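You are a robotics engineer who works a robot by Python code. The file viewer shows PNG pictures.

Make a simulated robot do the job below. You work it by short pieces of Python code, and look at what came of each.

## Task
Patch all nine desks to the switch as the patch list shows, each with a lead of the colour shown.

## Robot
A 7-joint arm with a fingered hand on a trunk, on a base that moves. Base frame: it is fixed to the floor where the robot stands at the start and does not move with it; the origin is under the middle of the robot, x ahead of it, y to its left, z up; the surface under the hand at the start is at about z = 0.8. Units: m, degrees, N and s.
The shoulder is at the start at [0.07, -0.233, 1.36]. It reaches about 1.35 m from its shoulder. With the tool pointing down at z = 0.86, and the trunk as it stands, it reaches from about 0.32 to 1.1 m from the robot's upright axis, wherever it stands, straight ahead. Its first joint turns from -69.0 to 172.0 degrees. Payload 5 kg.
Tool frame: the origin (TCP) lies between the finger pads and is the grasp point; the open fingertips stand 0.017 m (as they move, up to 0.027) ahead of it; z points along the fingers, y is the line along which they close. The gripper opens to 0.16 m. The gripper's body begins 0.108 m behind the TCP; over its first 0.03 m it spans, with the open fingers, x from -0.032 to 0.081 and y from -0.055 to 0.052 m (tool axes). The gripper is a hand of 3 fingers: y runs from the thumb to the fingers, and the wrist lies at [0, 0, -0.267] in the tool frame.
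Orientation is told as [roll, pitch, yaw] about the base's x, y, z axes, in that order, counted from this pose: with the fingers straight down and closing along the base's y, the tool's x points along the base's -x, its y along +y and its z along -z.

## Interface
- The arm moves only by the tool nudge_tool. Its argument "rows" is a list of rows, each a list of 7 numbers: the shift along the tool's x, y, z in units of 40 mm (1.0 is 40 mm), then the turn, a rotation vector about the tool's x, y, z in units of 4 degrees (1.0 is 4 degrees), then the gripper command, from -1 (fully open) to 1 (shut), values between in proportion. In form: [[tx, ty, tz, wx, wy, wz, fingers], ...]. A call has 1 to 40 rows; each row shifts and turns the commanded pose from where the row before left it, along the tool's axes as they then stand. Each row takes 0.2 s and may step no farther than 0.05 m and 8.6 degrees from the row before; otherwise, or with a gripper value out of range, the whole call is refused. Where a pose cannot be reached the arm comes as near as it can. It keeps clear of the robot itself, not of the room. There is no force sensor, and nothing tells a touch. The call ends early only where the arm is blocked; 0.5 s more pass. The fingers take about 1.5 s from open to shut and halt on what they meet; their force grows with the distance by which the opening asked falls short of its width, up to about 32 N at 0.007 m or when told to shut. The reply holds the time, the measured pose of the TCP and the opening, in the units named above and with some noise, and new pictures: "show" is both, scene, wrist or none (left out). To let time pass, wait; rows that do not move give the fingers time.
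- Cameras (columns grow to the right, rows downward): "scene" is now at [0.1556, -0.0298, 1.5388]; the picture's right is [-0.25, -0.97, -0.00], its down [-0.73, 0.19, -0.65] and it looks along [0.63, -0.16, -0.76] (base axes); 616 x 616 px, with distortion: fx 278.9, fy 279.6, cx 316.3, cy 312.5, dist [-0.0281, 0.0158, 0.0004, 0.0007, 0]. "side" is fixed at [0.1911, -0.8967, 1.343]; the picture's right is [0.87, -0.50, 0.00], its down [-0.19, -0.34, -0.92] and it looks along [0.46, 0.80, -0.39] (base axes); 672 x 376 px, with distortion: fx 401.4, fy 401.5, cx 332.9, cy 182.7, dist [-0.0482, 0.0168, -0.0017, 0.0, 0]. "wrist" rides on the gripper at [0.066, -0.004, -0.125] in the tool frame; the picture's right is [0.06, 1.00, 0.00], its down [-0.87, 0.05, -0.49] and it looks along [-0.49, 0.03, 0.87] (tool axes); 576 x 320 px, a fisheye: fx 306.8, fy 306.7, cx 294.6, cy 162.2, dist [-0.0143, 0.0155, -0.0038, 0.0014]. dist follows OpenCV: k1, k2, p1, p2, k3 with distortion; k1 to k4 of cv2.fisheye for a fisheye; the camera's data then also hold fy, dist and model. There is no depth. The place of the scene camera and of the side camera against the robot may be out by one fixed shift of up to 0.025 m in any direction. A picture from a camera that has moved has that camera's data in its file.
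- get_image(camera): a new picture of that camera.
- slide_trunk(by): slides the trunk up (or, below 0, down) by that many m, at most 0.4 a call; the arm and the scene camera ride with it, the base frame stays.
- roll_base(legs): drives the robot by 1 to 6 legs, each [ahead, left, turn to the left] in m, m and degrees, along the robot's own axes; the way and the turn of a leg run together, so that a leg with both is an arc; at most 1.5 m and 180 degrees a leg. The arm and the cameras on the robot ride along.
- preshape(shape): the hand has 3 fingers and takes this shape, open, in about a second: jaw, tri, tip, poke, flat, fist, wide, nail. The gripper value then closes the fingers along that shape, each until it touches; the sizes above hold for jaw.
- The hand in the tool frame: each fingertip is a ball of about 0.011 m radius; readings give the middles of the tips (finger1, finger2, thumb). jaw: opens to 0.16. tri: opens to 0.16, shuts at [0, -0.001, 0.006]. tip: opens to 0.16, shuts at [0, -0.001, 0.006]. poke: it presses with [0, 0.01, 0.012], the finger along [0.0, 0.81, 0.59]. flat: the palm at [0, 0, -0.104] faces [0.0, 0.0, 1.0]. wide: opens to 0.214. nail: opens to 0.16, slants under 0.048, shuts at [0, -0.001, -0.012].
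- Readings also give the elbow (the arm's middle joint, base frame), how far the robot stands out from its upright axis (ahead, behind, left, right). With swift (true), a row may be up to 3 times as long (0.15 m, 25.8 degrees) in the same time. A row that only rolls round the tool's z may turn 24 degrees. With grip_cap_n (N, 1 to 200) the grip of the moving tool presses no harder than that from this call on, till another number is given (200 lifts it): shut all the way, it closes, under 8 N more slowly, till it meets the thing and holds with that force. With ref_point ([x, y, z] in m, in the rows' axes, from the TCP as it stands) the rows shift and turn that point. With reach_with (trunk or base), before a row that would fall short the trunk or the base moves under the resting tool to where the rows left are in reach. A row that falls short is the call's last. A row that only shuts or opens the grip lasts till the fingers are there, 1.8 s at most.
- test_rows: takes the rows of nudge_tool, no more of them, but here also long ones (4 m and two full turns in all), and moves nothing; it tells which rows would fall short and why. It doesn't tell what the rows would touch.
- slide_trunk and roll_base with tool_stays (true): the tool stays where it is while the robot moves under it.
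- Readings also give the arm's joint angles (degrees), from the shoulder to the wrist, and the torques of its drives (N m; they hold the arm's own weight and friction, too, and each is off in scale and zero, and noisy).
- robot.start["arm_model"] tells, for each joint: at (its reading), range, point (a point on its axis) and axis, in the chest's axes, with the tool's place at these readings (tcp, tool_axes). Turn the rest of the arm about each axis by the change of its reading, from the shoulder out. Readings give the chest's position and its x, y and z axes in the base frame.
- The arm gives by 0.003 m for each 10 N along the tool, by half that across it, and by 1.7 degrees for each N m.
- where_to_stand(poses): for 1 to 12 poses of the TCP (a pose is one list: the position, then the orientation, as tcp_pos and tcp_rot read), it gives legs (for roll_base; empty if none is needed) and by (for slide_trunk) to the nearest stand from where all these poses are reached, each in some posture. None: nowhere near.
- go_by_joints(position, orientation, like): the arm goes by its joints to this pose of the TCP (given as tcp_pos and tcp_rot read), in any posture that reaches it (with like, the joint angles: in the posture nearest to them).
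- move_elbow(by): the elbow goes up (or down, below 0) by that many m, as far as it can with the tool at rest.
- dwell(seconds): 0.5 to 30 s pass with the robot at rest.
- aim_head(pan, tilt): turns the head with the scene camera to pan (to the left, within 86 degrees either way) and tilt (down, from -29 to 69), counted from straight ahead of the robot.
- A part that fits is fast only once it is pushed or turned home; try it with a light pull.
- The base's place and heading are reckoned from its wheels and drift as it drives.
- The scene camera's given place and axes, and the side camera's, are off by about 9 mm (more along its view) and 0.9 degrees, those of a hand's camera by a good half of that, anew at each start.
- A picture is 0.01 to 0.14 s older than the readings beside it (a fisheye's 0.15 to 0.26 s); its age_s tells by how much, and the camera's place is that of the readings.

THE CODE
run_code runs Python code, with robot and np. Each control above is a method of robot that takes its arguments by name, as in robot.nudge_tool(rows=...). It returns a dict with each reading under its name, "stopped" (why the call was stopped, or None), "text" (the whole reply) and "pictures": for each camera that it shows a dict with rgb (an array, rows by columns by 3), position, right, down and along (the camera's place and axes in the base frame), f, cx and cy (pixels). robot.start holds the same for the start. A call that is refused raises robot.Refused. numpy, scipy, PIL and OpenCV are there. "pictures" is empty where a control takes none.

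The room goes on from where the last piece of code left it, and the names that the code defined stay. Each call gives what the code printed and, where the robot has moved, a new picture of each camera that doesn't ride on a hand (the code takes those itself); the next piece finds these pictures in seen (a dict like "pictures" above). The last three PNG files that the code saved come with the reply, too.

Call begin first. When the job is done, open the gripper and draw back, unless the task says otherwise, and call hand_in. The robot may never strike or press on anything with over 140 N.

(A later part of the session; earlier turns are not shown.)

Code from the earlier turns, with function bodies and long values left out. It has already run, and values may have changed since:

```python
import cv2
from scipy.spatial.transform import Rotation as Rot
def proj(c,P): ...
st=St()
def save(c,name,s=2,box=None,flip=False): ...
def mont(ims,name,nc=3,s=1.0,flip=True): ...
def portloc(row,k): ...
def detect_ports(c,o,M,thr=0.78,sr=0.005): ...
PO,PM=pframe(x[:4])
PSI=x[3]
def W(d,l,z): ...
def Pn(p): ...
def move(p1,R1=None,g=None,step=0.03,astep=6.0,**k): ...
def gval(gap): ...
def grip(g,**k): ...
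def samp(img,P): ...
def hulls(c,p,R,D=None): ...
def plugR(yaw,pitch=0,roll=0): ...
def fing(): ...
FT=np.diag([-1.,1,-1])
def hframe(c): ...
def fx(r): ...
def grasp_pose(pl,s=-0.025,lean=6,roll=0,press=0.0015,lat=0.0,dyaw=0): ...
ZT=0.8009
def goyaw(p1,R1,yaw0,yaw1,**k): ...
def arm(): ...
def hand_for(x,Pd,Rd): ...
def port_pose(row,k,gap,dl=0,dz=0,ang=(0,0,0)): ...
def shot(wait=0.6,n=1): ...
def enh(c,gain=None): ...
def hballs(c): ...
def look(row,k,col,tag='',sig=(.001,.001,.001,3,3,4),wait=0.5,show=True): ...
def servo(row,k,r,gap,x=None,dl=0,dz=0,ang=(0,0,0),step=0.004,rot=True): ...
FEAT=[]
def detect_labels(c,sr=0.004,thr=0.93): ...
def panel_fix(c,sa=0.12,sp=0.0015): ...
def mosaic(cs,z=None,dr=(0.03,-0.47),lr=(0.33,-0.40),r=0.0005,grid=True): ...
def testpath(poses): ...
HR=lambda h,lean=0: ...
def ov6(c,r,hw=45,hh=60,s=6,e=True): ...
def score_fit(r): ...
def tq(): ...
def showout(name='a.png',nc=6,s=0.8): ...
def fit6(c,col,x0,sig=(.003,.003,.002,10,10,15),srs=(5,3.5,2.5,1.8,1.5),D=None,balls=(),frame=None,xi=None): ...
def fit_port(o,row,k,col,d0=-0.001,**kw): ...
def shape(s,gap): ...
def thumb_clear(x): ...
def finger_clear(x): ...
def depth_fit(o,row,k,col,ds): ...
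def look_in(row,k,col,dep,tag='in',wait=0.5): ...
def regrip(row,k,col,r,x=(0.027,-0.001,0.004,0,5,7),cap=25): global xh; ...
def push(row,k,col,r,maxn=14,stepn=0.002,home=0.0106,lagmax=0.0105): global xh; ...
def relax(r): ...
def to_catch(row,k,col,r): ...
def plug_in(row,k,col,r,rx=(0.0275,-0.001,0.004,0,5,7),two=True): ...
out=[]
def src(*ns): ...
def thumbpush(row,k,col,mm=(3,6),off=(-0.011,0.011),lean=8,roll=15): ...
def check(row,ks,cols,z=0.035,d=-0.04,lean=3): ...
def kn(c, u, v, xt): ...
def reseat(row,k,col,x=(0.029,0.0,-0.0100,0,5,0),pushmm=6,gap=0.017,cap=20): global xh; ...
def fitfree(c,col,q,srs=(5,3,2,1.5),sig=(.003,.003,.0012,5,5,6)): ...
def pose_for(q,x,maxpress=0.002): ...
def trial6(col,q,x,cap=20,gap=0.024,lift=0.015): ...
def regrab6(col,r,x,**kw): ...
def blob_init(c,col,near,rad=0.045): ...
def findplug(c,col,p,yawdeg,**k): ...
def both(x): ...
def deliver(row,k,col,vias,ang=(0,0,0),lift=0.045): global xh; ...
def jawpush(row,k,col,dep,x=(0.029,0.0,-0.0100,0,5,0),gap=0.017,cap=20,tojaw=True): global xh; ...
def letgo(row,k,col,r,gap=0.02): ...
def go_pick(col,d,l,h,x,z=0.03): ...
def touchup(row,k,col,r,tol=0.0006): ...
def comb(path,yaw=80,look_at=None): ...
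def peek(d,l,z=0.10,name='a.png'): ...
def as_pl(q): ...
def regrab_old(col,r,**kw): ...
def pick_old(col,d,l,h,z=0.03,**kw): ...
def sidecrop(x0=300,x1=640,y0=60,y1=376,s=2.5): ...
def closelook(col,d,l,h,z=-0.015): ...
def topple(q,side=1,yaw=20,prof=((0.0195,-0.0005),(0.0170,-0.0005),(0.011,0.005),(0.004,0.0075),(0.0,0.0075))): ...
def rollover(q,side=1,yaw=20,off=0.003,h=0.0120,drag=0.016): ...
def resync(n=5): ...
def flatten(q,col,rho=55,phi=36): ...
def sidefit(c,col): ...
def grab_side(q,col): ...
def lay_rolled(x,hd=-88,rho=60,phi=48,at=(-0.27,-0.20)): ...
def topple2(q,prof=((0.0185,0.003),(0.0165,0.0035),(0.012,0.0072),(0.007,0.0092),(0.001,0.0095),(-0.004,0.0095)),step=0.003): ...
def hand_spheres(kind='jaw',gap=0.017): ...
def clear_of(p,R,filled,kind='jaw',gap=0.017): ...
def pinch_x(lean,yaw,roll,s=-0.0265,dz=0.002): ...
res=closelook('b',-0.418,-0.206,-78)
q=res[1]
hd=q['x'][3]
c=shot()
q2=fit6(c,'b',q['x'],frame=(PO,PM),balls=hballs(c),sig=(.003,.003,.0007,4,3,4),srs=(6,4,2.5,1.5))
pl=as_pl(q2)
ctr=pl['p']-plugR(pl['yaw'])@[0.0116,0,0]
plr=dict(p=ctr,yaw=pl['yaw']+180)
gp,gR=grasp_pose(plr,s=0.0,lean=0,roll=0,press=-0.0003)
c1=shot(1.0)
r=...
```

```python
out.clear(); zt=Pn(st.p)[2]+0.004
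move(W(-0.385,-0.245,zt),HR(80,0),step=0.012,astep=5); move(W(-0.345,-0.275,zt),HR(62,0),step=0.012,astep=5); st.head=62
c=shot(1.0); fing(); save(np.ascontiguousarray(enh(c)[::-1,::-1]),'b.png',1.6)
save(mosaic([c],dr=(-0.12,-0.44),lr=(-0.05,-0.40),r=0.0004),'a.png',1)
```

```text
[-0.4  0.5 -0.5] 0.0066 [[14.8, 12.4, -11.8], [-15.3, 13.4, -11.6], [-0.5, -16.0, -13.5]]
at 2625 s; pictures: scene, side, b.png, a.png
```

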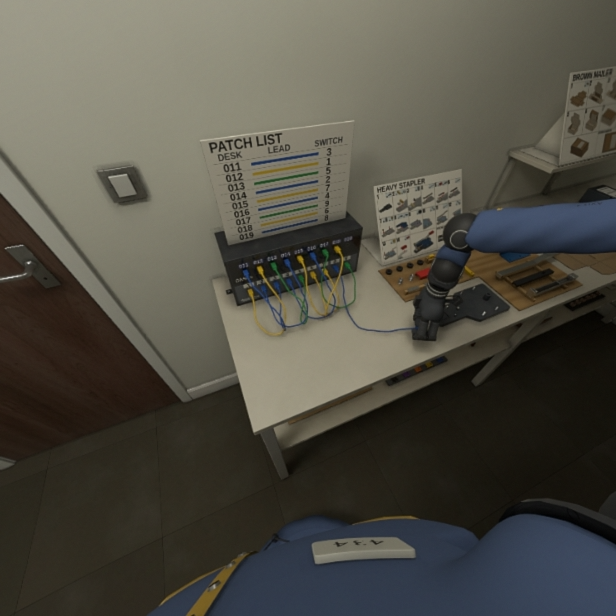

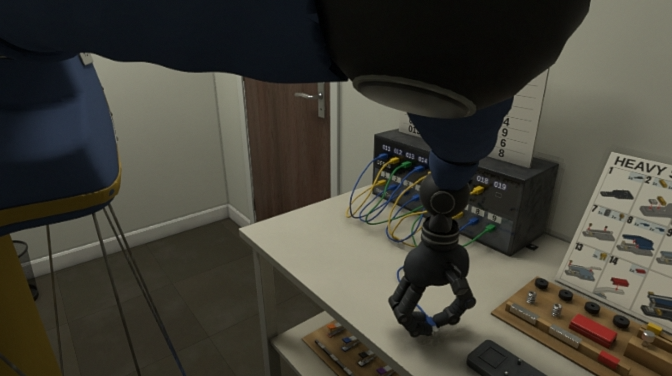

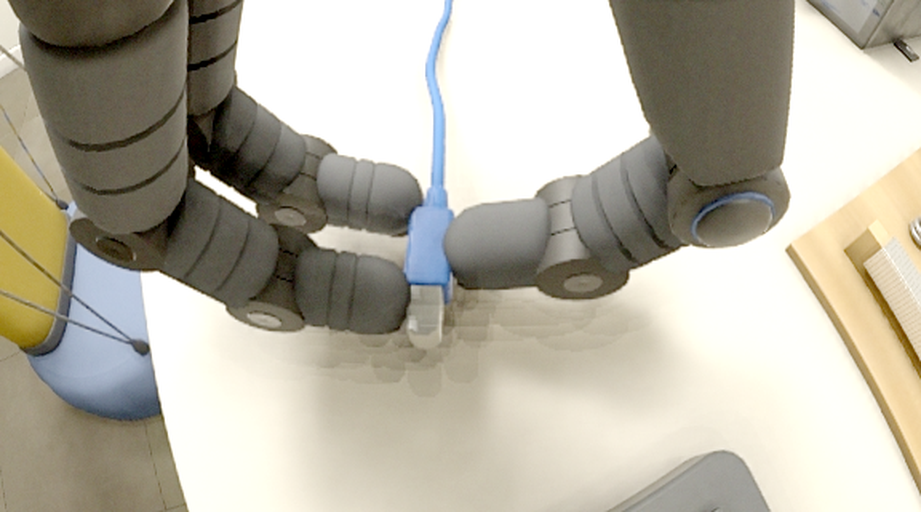

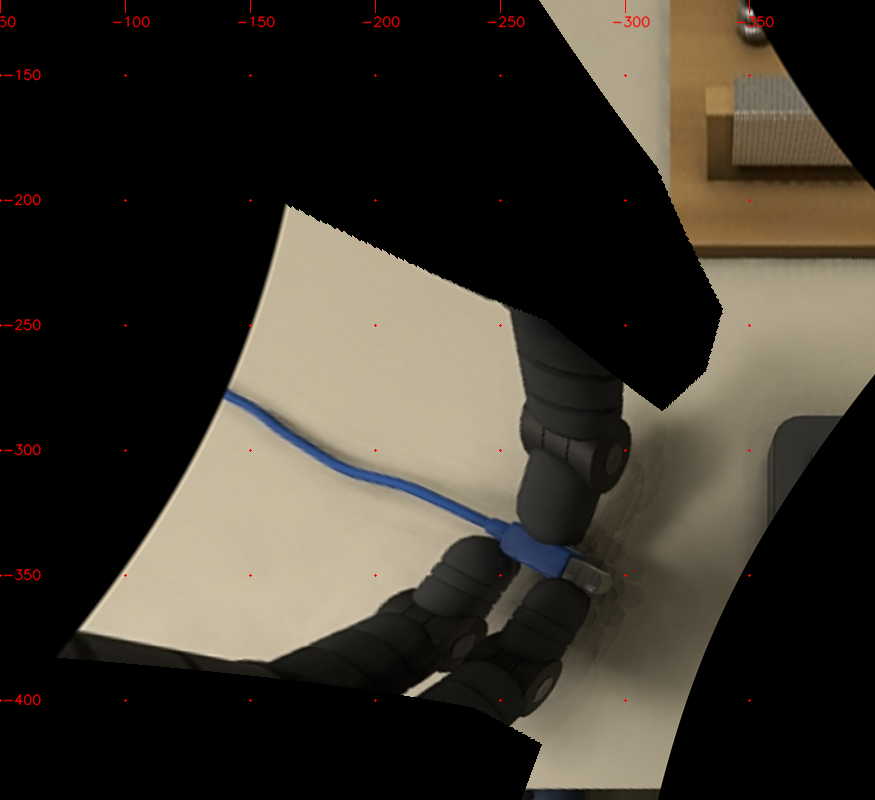

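```python
out.clear()
p=W(-0.343,-0.273,0); p[2]=gp[2]+0.004; move(p,HR(67,0),step=0.006); p[2]=gp[2]-0.0002; move(p,step=0.003,free=False); st.head=67
grip(gval(0.026),free=False); move(st.p+[0,0,0.02],step=0.008); move(st.p+[0,0,0.04])
res=closelook('b',-0.343,-0.273,-113); arm(); showout('a.png',2,1); save(np.ascontiguousarray(enh(st.c)[::-1,::-1]),'b.png',1.6)
```

```text
0 [-346.08 -285.77  -53.95] ypr [-105.    -3.5   -1.4] n 75 rms 0.20 52
90 [-346.42 -283.64  -52.46] ypr [-107.    -0.6   90.1] n 133 rms 0.14 110
q [89.7, 65.5, -110.2, 112.8, -73.8, -9.9, 150.1] elbow(panel) [-0.656 -0.473  0.494] tcp(panel) [-0.3382 -0.259  -0.015 ] rpy [0.1, -3.1, -103.7]
at 2638 s; pictures: scene, side, a.png, b.png
```

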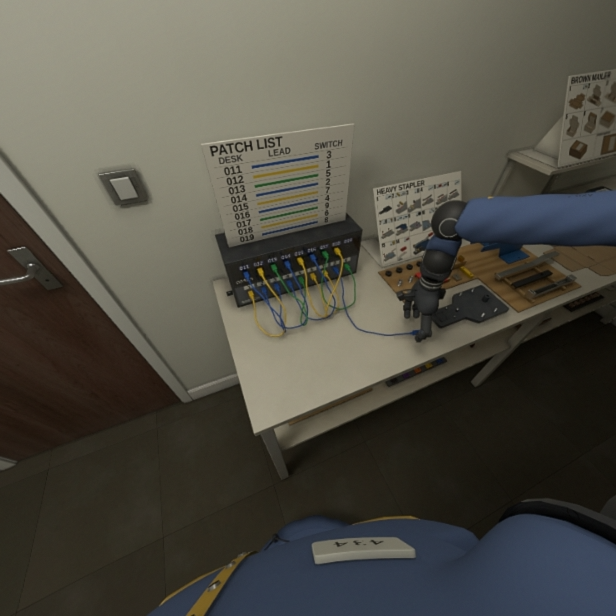

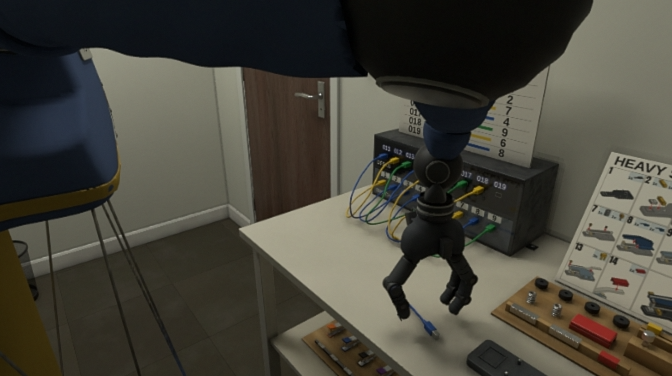

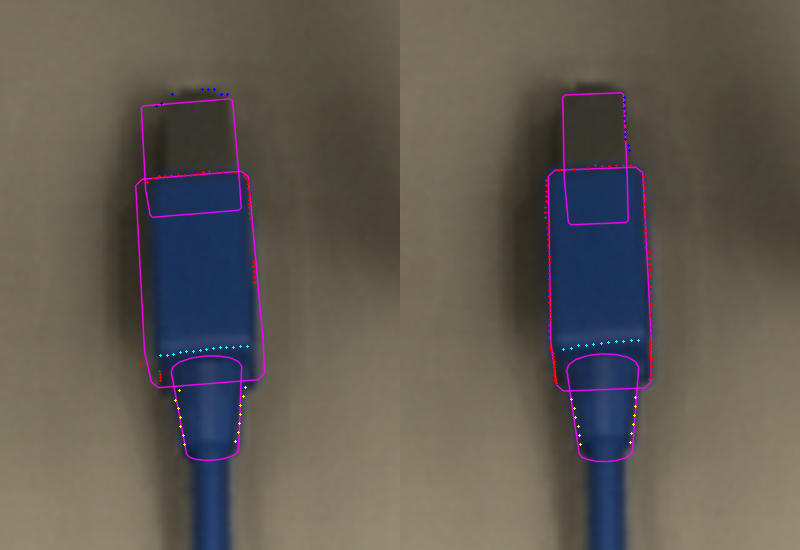

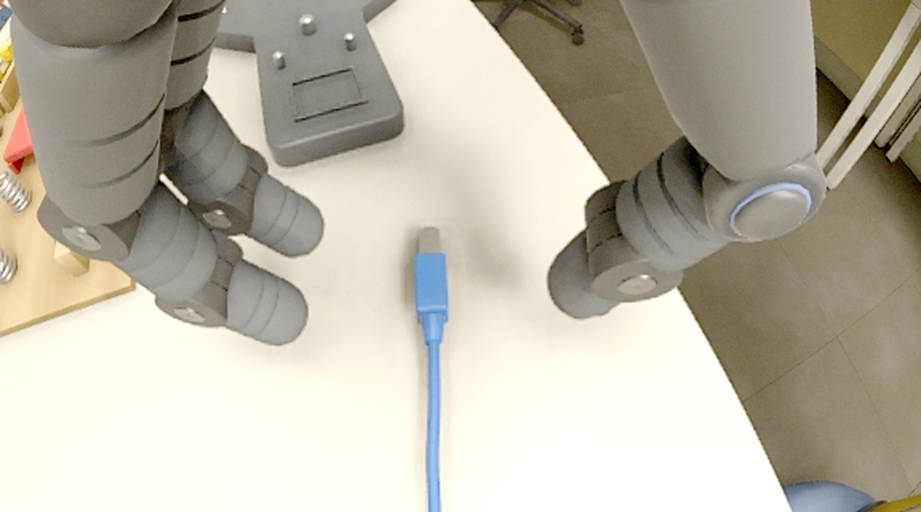

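```python
qside=res[1]
move(st.p+[0,0,0.08]); goyaw(W(-0.24,-0.36,0.16),HR(0,25),PSI+st.head,PSI); st.head=0; grip(-1)
cs=[shot()]
move(W(-0.24,-0.46,0.16)); cs.append(shot()); move(W(-0.24,-0.41,0.22)); cs.append(shot())
mont([np.ascontiguousarray(enh(c)[::-1,::-1]) for c in cs],'b.png',2,1.4,flip=False)
zt0=Pn([0,0,ZT])[2]
Lg,Zg=np.meshgrid(np.linspace(-0.365,-0.47,60),np.linspace(0.02,0.16,70))
def ncc(x):
    D=x[0]+x[1]*Zg+x[2]*(Lg+0.4); P=PO+np.c_[D.ravel(),Lg.ravel(),(Zg+zt0).ravel()]@PM.T
    v=[samp(cv2.GaussianBlur(c['f32'].mean(2),(0,0),1.0),proj(c,P)) for c in cs]
    return np.mean([np.corrcoef(v[i],v[j])[0,1] for i,j in((0,1),(0,2),(1,2))])
best=max(((ncc((a,b,cc)),a,b,cc) for a in np.arange(-0.04,0.03,0.006) for b in np.arange(0,0.6,0.06) for cc in (-0.2,0,0.2)))
from scipy.optimize import minimize
s_=minimize(lambda x:-ncc(x*[0.01,0.1,0.1]),np.array(best[1:])/[0.01,0.1,0.1],method='Nelder-Mead'); print(best,s_.x*[0.01,0.1,0.1],s_.fun)
```

```text
(np.float64(0.9832680324737172), np.float64(-0.016000000000000007), np.float64(0.54), 0) [-0.0185  0.5698 -0.0001] -0.9838521513390447
at 2648 s; pictures: scene, side, b.png
```

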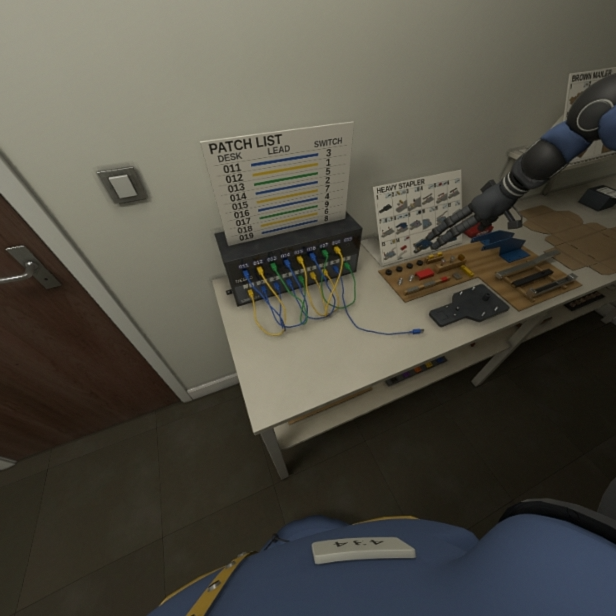

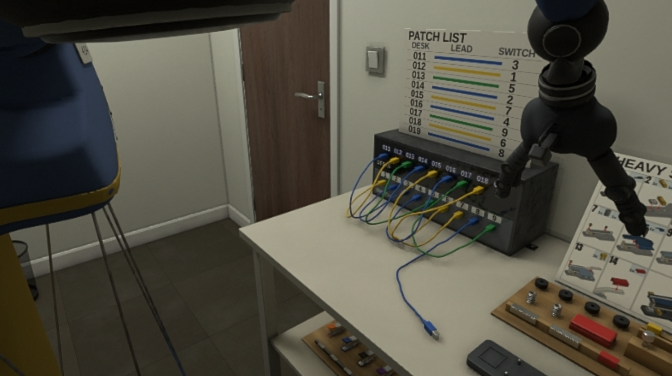

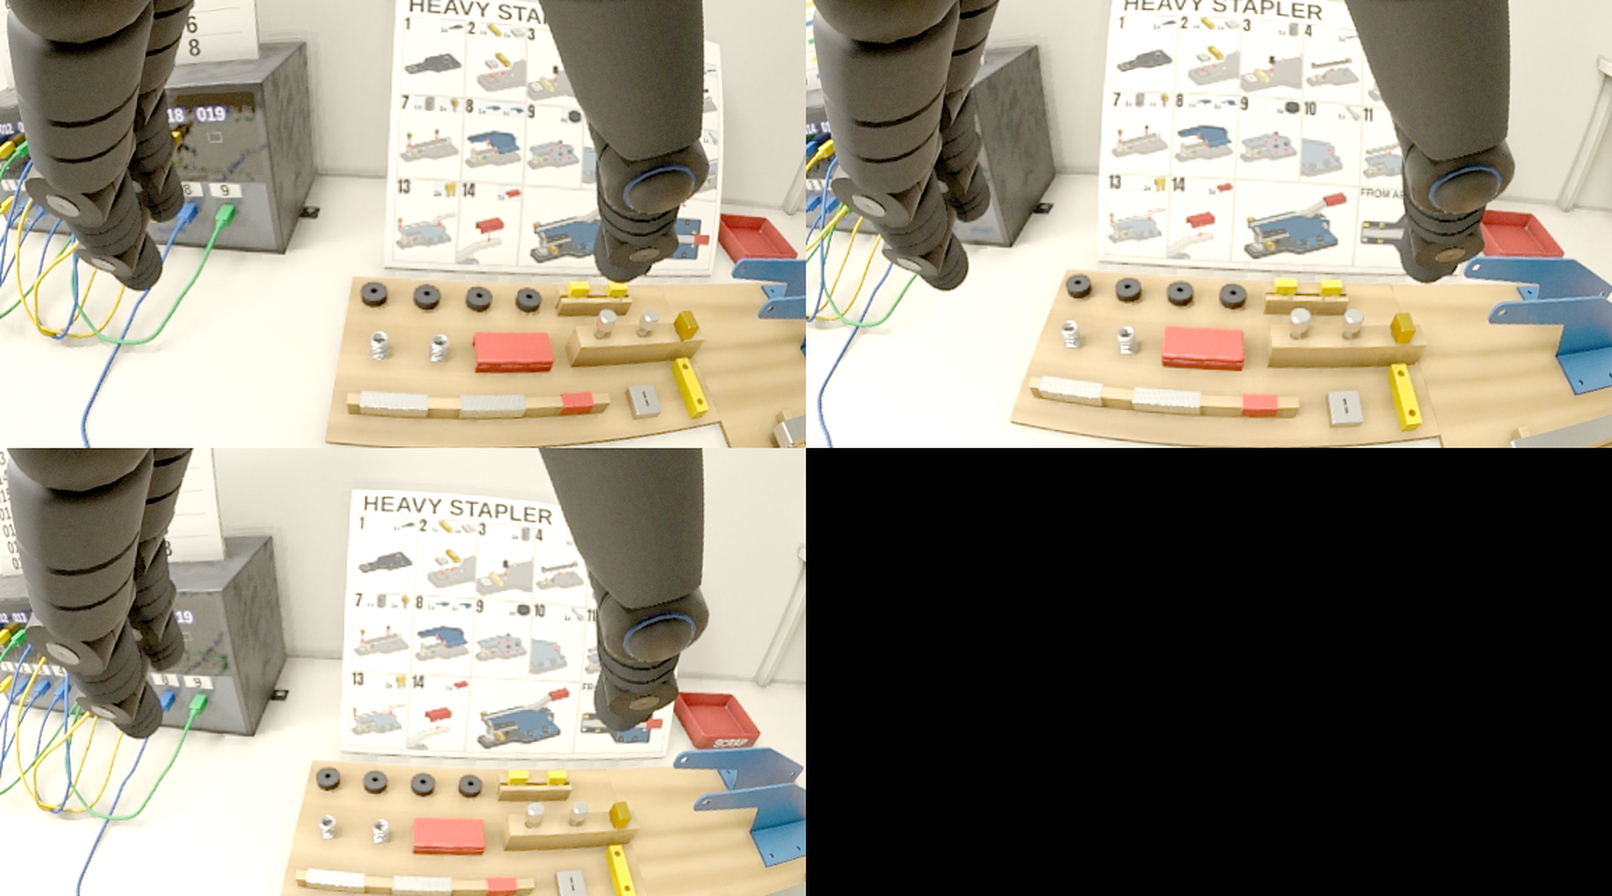

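```python
out.clear(); grip(gval(0.012))
XS=np.array([0.026,-0.001,0.006,0,5,-87.])
def HRR(h,roll,lean=5): return PM@plugR(h)@plugR(0,0,roll)@plugR(0,-lean,0)@FT
p1,R1=hand_for(XS,*port_pose(1,9,0.022))
print(np.round(Pn(p1),4),np.round(R1[:,2]@PM,2))
way=[(W(-0.22,-0.24,0.15),HRR(0,0)),(W(-0.17,-0.225,0.13),HRR(0,45)),(W(-0.12,-0.205,0.10),R1),(p1,R1)]
testpath(way)
for p_,R_ in way[:3]: move(p_,R_,step=0.02,astep=5); arm()
c=shot(); save(np.ascontiguousarray(enh(c)[::-1,::-1]),'b.png',1.6)
```

```text
[-0.0601 -0.1757  0.0856] [ 0.09  0.99 -0.05]
7 every row is in reach
fingertips at the last pose, as now bent (base frame): [[0.861, -0.353, 0.961], [0.891, -0.351, 0.961], [0.876, -0.356, 0.928]]
q [108.9, 59.7, -114.7, 108.6, -75.3, 3.0, 38.2] elbow(panel) [-0.617 -0.45   0.588] tcp(panel) [-0.2214 -0.2403  0.1484] rpy [0.1, -5.0, 9.5]
q [93.2, 63.6, -106.8, 86.5, -56.3, 43.4, 23.6] elbow(panel) [-0.638 -0.468  0.513] tcp(panel) [-0.1706 -0.2253  0.1293] rpy [44.9, -3.5, 6.1]
q [67.7, 54.3, -90.5, 62.1, -40.6, 83.5, 26.3] elbow(panel) [-0.583 -0.424  0.369] tcp(panel) [-0.1208 -0.2037  0.0991] rpy [87.2, -0.3, 4.3]
at 2659 s; pictures: scene, side, b.png
```

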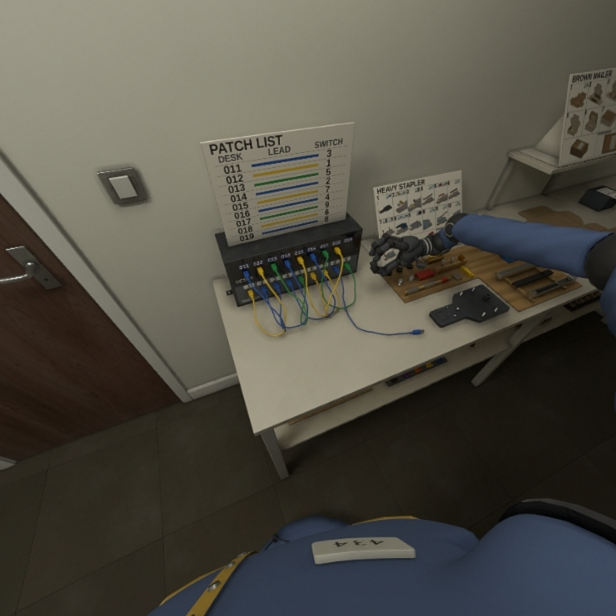

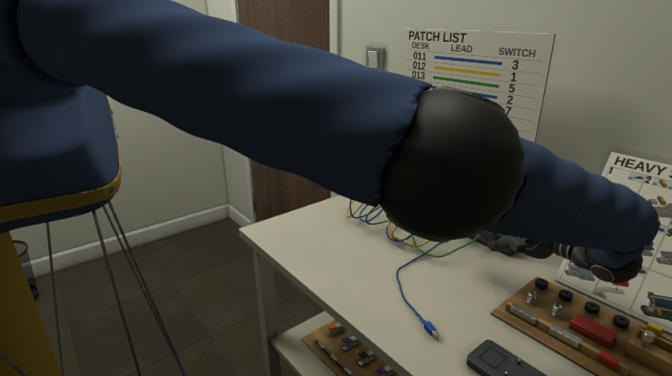

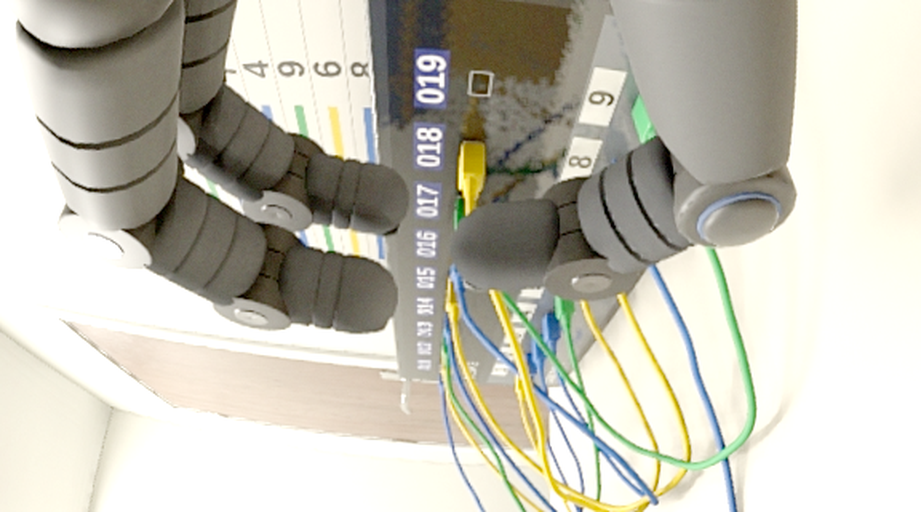

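```python
ims=[]
for gap in (0.022,0.006):
    p1,R1=hand_for(XS,*port_pose(1,9,gap)); move(p1,R1,step=0.012); c=shot(); o=panel_fix(c); arm()
    dp=detect_ports(c,PO,PM,sr=0.004); dl=detect_labels(c)
    print(gap,'ports',[(a,b,round(float(s),2),round(l*1000,2),round(z*1000,2)) for a,b,_,s,l,z in dp],'labels',len(dl),[np.round(a*1000).astype(int).tolist() for a,b in dl])
    if o is not None: print('  fix',np.round(o['e'][:3]@PM*1000,2),np.round(np.degrees(o['e'][3:]@PM),2),'rms',o['rms'])
    im=np.ascontiguousarray(enh(c)); oo=o or c
    fr=proj(oo,[PO+PM@(portloc(1,9)+[0,a*0.0063,b*0.00435]) for a,b in((1,1),(1,-1),(-1,-1),(-1,1))])
    im=cv2.resize(im,None,fx=3,fy=3,interpolation=cv2.INTER_CUBIC); cv2.polylines(im,[np.round(((fr+0.5)*3-0.5)*16).astype(np.int32)],True,(255,0,0),1,cv2.LINE_AA,4)
    for a,uv in dl: cv2.circle(im,tuple(np.round((uv+0.5)*3).astype(int)),3,(0,255,0),-1)
    ims.append(np.ascontiguousarray(im[::-1,::-1][:700,500:1400]))
mont(ims,'b.png',2,1,flip=False)
print(len(FEAT),[np.round(f[0]*1000).astype(int).tolist() for f in FEAT if f[0][1]<-0.1])
```

```text
q [69.1, 46.7, -92.7, 53.1, -38.9, 85.2, 27.9] elbow(panel) [-0.52  -0.381  0.354] tcp(panel) [-0.0594 -0.1741  0.0851] rpy [86.9, -0.1, 4.5]
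0.022 ports [(1, 9, 0.93, np.float64(1.11), np.float64(-1.28))] labels 12 [[0, -62, 31], [0, -30, 31], [0, -62, 17], [0, -200, 31], [0, -168, 31], [0, -200, 17], [0, -184, 24], [0, -92, 109], [0, -101, 109], [0, -175, 109], [0, -184, 109], [0, -193, 109]]
  fix [-0.88 -1.27  1.26] [ 0.03 -0.03 -0.11] rms 0.06912954716350023
q [70.1, 44.6, -94.3, 49.6, -38.0, 87.2, 28.5] elbow(panel) [-0.502 -0.367  0.357] tcp(panel) [-0.0427 -0.1764  0.0847] rpy [86.9, -0.1, 4.5]
0.006 ports [(1, 9, 0.93, np.float64(-0.6), np.float64(-2.23))] labels 7 [[0, -62, 31], [0, -62, 17], [0, -76, 31], [0, -76, 17], [0, -200, 31], [0, -184, 109], [0, -193, 109]]
  fix [-1.48 -0.26  2.18] [ 0.06 -0.03 -0.04] rms 0.05426188369558543
72 [[0, -108, 31], [0, -108, 17], [0, -154, 31], [0, -123, 31], [0, -154, 17], [0, -123, 17], [0, -138, 24], [0, -200, 31], [0, -168, 31], [0, -200, 17], [0, -168, 17], [0, -184, 24], [0, -101, 109], [0, -129, 109], [0, -138, 109], [0, -147, 109], [0, -175, 109], [0, -184, 109], [0, -193, 109]]
at 2662 s; pictures: scene, side, b.png
```

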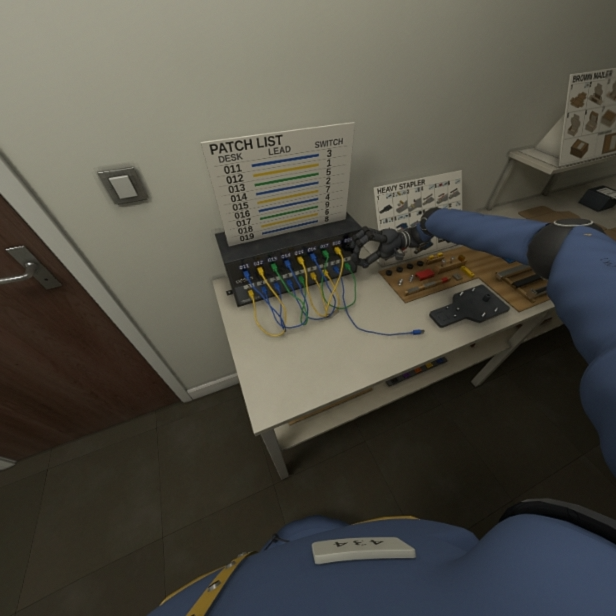

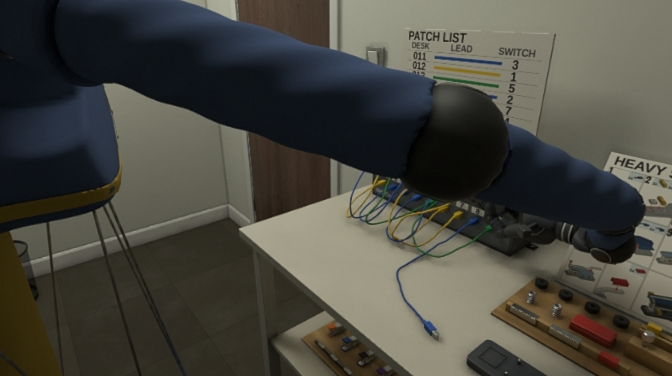

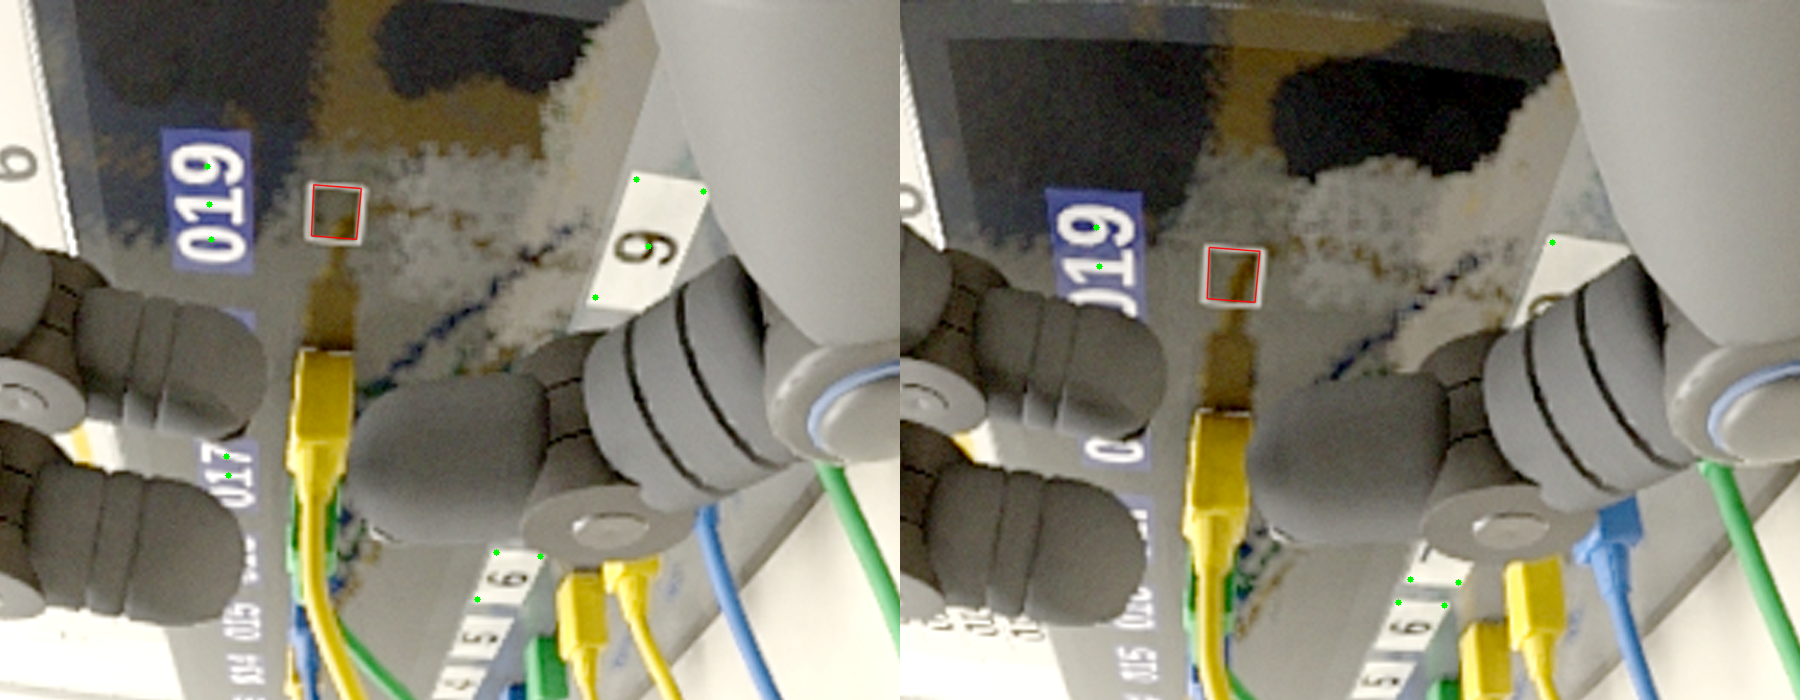

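```python
out.clear()
for p_,R_ in way[2::-1]: move(p_,R_,step=0.02,astep=5)
st.head=0; grip(gval(0.05))
q=qside; pl=as_pl(q); hd=q['x'][3]; SID=dict(s=-0.0248,lean=5,roll=-3,press=0.0005)
gp,gR=grasp_pose(pl,**SID); goyaw(gp+[0,0,0.07],gR,PSI,PSI+hd); st.head=hd
move(gp+[0,0,0.025],gR,step=0.015); grip(gval(0.022)); move(gp+[0,0,0.012],gR); c=shot()
q=fit6(c,'b',q['x'],frame=(PO,PM),balls=hballs(c),sig=(.003,.003,.0006,4,3,4),srs=(5,3,2,1.5)); print(fx(q))
pl=as_pl(q); gp,gR=grasp_pose(pl,**SID); move(gp,gR,step=0.004,free=False); c=shot(); fing()
o,F=hframe(c); x0=np.r_[F.T@(q['p']-o),Rot.from_matrix(F.T@q['R']).as_euler('xyz',degrees=True)[::-1]]
r=fit6(c,'b',x0,balls=hballs(c),frame=hframe(c),srs=(3,2,1.5),sig=(.002,.002,.002,1,1,1)); print('open',fx(r)); out.append(ov6(c,r,40,55,5))
grip(1.0,grip_cap_n=5,free=False); robot.dwell(seconds=0.8); move(gp+[0,0,0.015],gR,step=0.004); grip(1.0,grip_cap_n=20); c=shot(2); fing()
def sidefit2(c,col,x0=None,show=True):
    R_=[]
    for ro in (75,90,105):
      for yw in (-10,0,8):
        for z in (0.005,0.009):
            r=fit6(c,col,[0.0255,-0.001,z,yw,2,ro],balls=hballs(c),frame=hframe(c),srs=(6,4,2.5,1.5),sig=(.004,.004,.003,10,10,15))
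            if r is not None: r['score']=score_fit(r); R_.append(r)
    R_.sort(key=lambda r:-r['score'])
    for r in R_[:4]: print(round(r['score']),fx(r))
    if show: out.append(ov6(c,R_[0],40,55,5))
    return R_[0]
r=sidefit2(c,'b'); showout('a.png',2,1.3)
```

```text
[-346.53 -285.28  -51.92] ypr [-107.5   -2.3   87.8] n 144 rms 0.20
[0.2 1.2 0.7] 0.0217 [[15.1, 21.2, -11.4], [-15.2, 21.9, -11.6], [0.5, -23.0, -13.2]]
open [24.63 -1.    6.86] ypr [-0.1  2.7 90.6] n 142 rms 0.20
[-0.5  0.6 -0.8] 0.0033 [[15.3, 6.2, -12.1], [-15.2, 13.7, -12.2], [0.3, -16.5, -13.3]]
70 [23.62  0.22  9.04] ypr [ 5.8  2.5 87.2] n 94 rms 0.26
70 [23.59  0.22  9.08] ypr [ 5.8  2.6 87.2] n 94 rms 0.25
69 [24.64  0.31  7.86] ypr [ 5.6  1.8 86.9] n 92 rms 0.25
68 [23.81  0.25  8.82] ypr [ 5.8  2.4 87.4] n 95 rms 0.25
at 2685 s; pictures: scene, side, a.png
```

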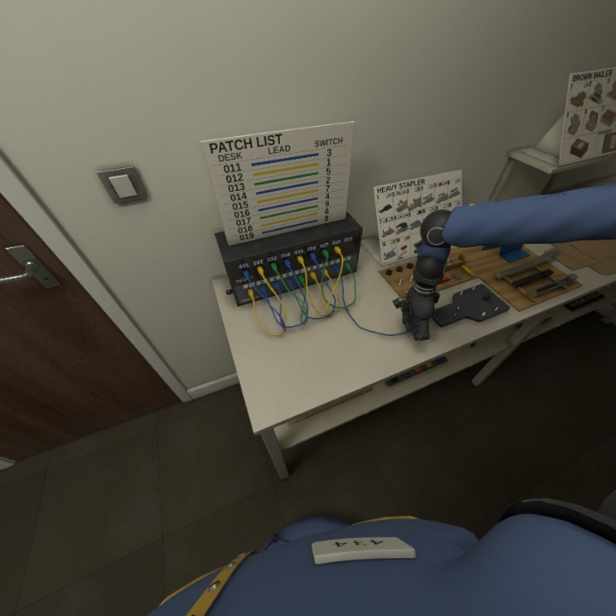

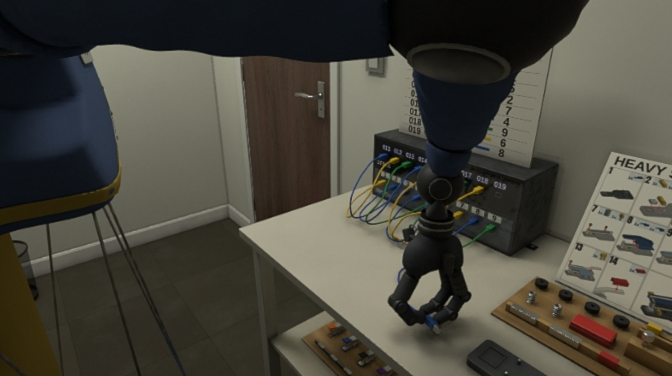

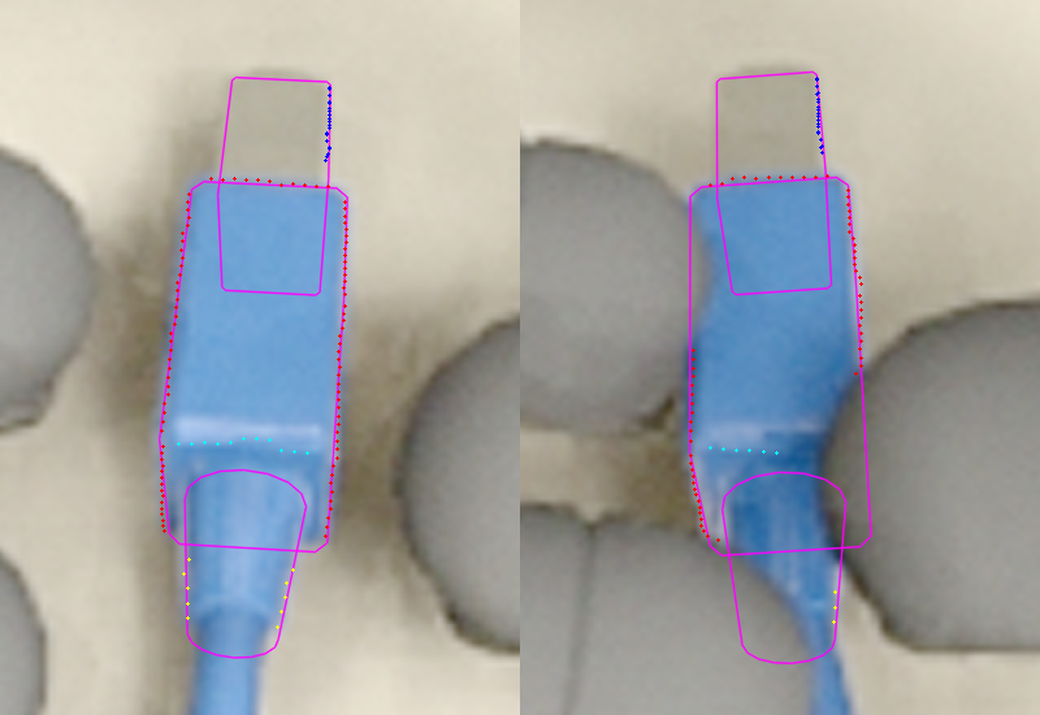

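```python
out.clear(); xh=np.array([0.0246,0.0003,0.0079,5.7,2.0,87.1-180])
move(st.p+[0,0,0.04],step=0.012)
for p_,R_ in [(W(-0.31,-0.26,0.05),HRR(-70,0)),(W(-0.26,-0.245,0.085),HRR(-30,0)),(W(-0.22,-0.235,0.10),HRR(-5,20)),(W(-0.18,-0.22,0.10),HRR(0,55))]: move(p_,R_,step=0.015,astep=5)
st.head=0
p1,R1=hand_for(xh,*port_pose(1,9,0.075,dl=-0.015,dz=0.008)); move(p1,R1,step=0.015,astep=5); arm(); fing()
c=shot(1.0); r=sidefit2(c,'b'); save(np.ascontiguousarray(enh(c)[::-1,::-1]),'b.png',1.6); showout('a.png',2,1.3)
```

```text
q [67.5, 50.0, -92.8, 56.4, -39.2, 91.7, 31.7] elbow(panel) [-0.548 -0.398  0.353] tcp(panel) [-0.1102 -0.1904  0.0949] rpy [93.0, 5.8, 7.7]
[ 1.2  0.1 -0.5] 0.0002 [[14.9, 3.7, -12.3], [-15.1, 14.0, -10.3], [-0.5, -15.8, -13.2]]
57 [23.43 -1.13  9.4 ] ypr [ 2.8  3.1 82.4] n 81 rms 0.24
57 [23.48 -1.12  9.37] ypr [ 2.8  3.  82.3] n 81 rms 0.24
56 [23.56 -1.1   9.26] ypr [ 2.8  2.9 82.3] n 81 rms 0.21
55 [24.83 -1.05  7.77] ypr [ 2.2  1.8 82. ] n 82 rms 0.25
at 2698 s; pictures: scene, side, b.png, a.png
```

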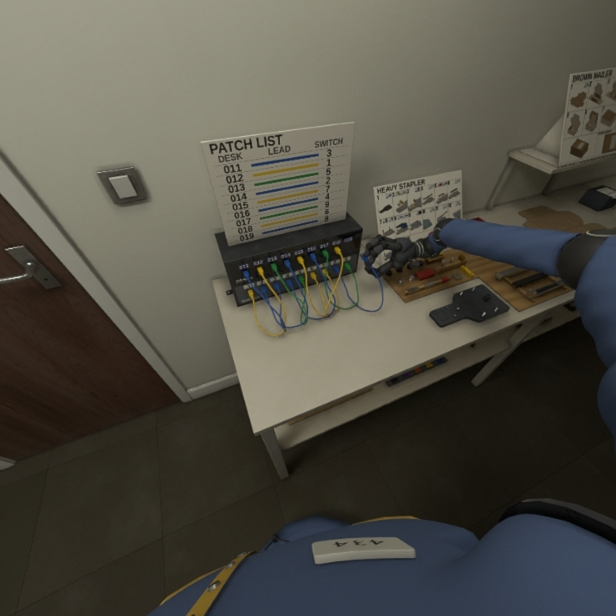

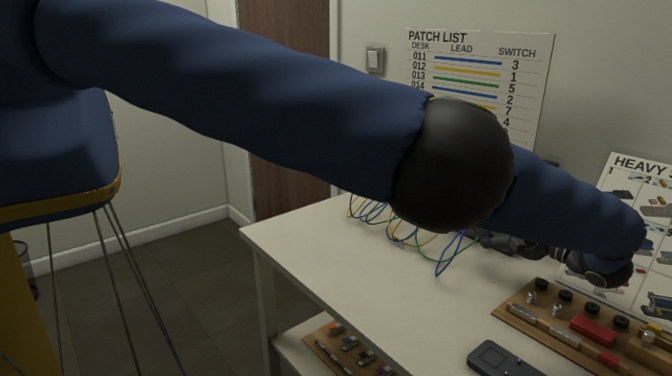

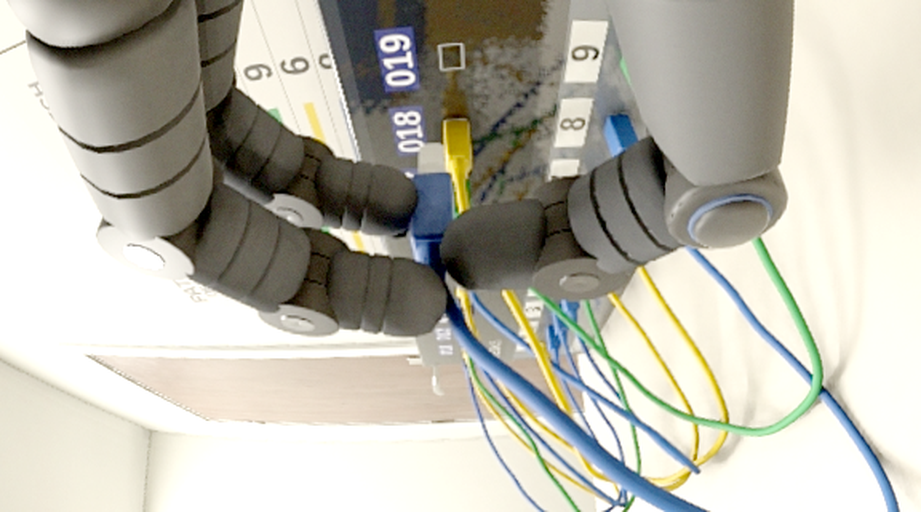

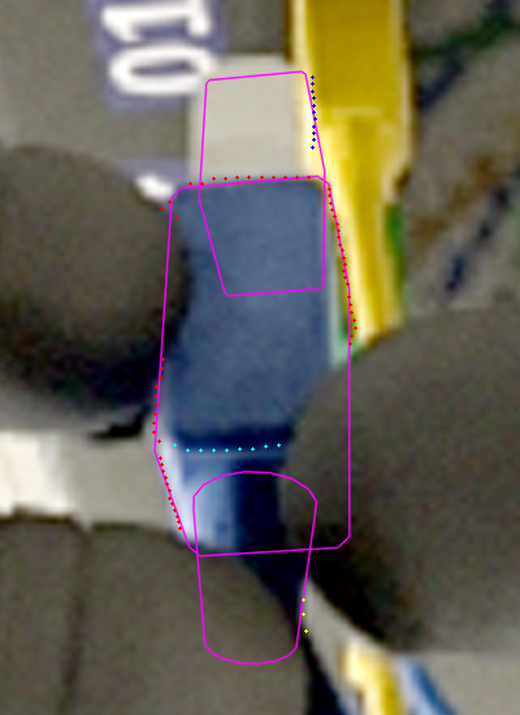

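```python
out.clear()
p1,R1=hand_for(xh,*port_pose(1,9,0.022,dl=-0.004,dz=0.0)); move(p1,R1,step=0.01,astep=4); arm(); fing()
c=shot(1.0,n=3); st.c=c
R_=[]
for ro in (75,85,95):
  for yw in (0,6):
    for pi in (-8,-2,4):
      for z in (0.006,0.009):
        r=fit6(c,'b',[0.0255,0.0,z,yw,pi,ro],balls=hballs(c),frame=hframe(c),srs=(6,4,2.5,1.5),sig=(.004,.004,.003,10,10,15))
        if r is not None: r['score']=score_fit(r); R_.append(r)
R_.sort(key=lambda r:-r['score'])
for r in R_[:6]: print(round(r['score']),fx(r))
r=R_[0]; out.append(ov6(c,r,40,55,5))
im=cv2.resize(np.ascontiguousarray(enh(c)[::-1,::-1][20:200,210:340]),None,fx=5,fy=5,interpolation=cv2.INTER_CUBIC); save(im,'b.png',1); showout('a.png',2,1.3)
```

```text
q [68.9, 43.2, -95.5, 46.7, -36.3, 95.4, 34.2] elbow(panel) [-0.498 -0.356  0.345] tcp(panel) [-0.0599 -0.1782  0.0893] rpy [93.0, 5.8, 7.6]
[-0.8  0.7  1.2] 0.0002 [[14.9, 3.7, -12.3], [-15.1, 14.0, -10.3], [-0.5, -15.8, -13.2]]
73 [23.71 -0.61  9.3 ] ypr [ 4.   2.4 86.5] n 94 rms 0.19
73 [23.97 -0.59  9.04] ypr [ 3.9  2.  86.5] n 94 rms 0.18
73 [23.89 -0.6   9.13] ypr [ 4.   2.1 86.4] n 94 rms 0.18
73 [23.87 -0.6   9.12] ypr [ 4.   2.1 86.5] n 93 rms 0.18
72 [23.81 -0.6   9.2 ] ypr [ 4.   2.3 86.5] n 94 rms 0.20
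72 [23.7  -0.61  9.28] ypr [ 4.   2.4 86.4] n 95 rms 0.20
at 2701 s; pictures: scene, side, b.png, a.png
```

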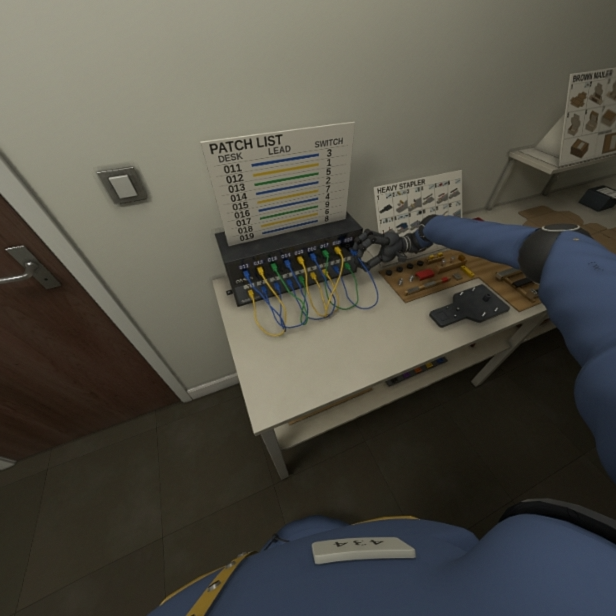

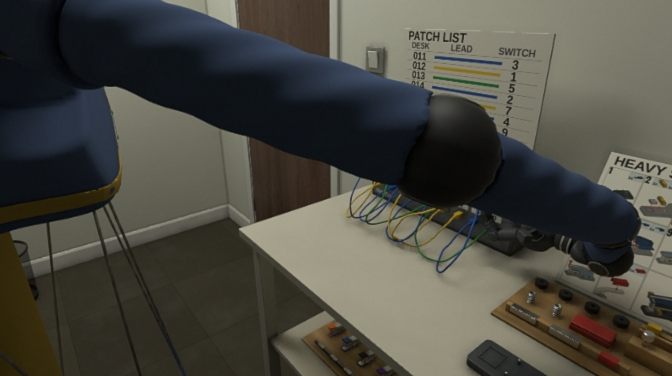

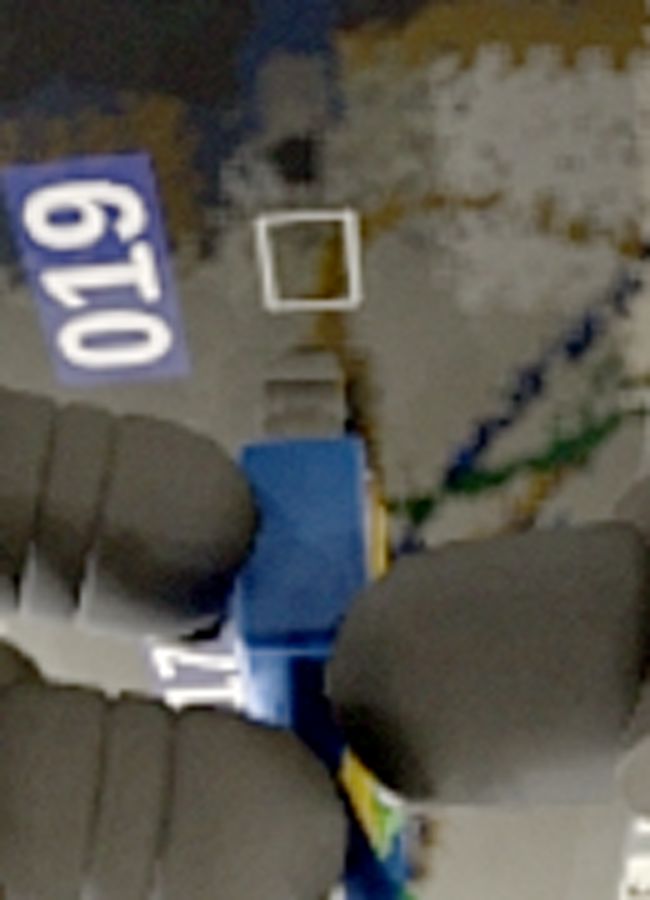

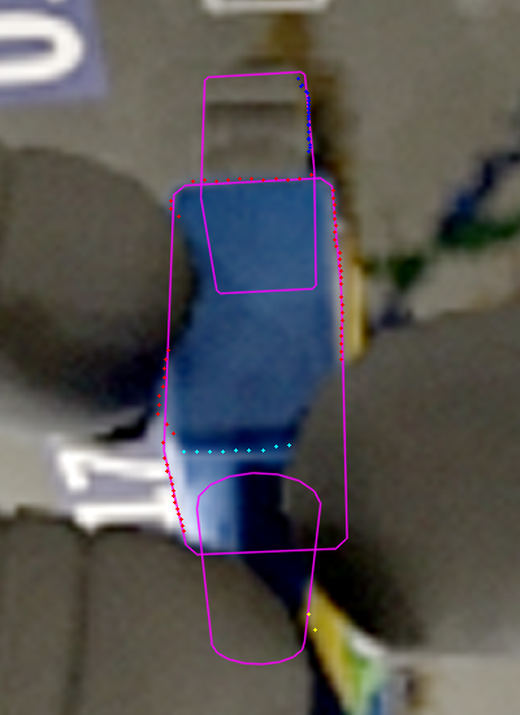

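```python
out.clear(); xh=np.array([0.0246,-0.00055,0.0082,4.0,2.0,86.5-180]); AN=(-1.0,-1.0,0)
r=look(1,9,'b','far'); servo(1,9,r,0.009,ang=AN,step=0.006)
r=look(1,9,'b','9'); servo(1,9,r,0.004,ang=AN); st.tq0=tq()
r=look(1,9,'b','4'); st.lag0=(r['o']['tcp']-st.p)@PM
def mirror_view(r,x,name='b.png',s=8):
    o=r['o']; F=o['R']@FT; p=o['tcp']+F@x[:3]; R=F@plugR(*x[3:])
    M=PM@np.diag([-1,1,1])@PM.T; pm=PO+M@(p-PO); Rm=M@R
    u,v=np.round(proj(o,PO+PM@portloc(1,9))[0]).astype(int); h=45
    im=cv2.resize(np.ascontiguousarray(enh(o)[v-h:v+h,u-30:u+30]),None,fx=s,fy=s,interpolation=cv2.INTER_CUBIC); im2=im.copy()
    fr=[proj(o,[PO+PM@(portloc(1,9)+[0,a*0.0063,b*0.00435]) for a,b in((1,1),(1,-1),(-1,-1),(-1,1))])]
    for H,cl in zip(hulls(o,p,R)[:2]+hulls(o,pm,Rm)[:2]+fr,[(255,0,255)]*2+[(0,255,255)]*2+[(255,0,0)]):
        cv2.polylines(im2,[np.round(((H-[u-30,v-h]+0.5)*s-0.5)*16).astype(np.int32)],True,cl,1,cv2.LINE_AA,4)
    save(np.hstack([im[::-1,::-1],im2[::-1,::-1]]),name,1)
mirror_view(r,xh); showout('a.png',5,0.8)
```

```text
far tip [-22.82  -3.93   0.25] (ref [-22.84  -3.61   0.34] ) ang [-0.5  2.  -1.1] | hand [24.63 -0.54  8.39] ypr [  3.7   1.4 -94.1] n 81 rms 0.17 | lag [-0.4  0.3  1.1] nd 9 gap 0.0002
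9 tip [-8.88 -0.57 -0.72] (ref [-8.78 -0.2  -0.56] ) ang [-1.8 -0.6 -0.9] | hand [24.52 -0.6   8.45] ypr [  3.5   1.4 -93.9] n 84 rms 0.14 | lag [-0.2  0.3  0.4] nd 5 gap 0.0002
4 tip [-3.89 -1.39  0.21] (ref [-3.75 -1.02  0.38] ) ang [-0.9 -0.7 -0.9] | hand [24.47 -0.61  8.49] ypr [  3.6   1.6 -94.5] n 85 rms 0.10 | lag [ 0.  -1.   0.7] nd 5 gap 0.0002
at 2704 s; pictures: scene, side, b.png, a.png
```

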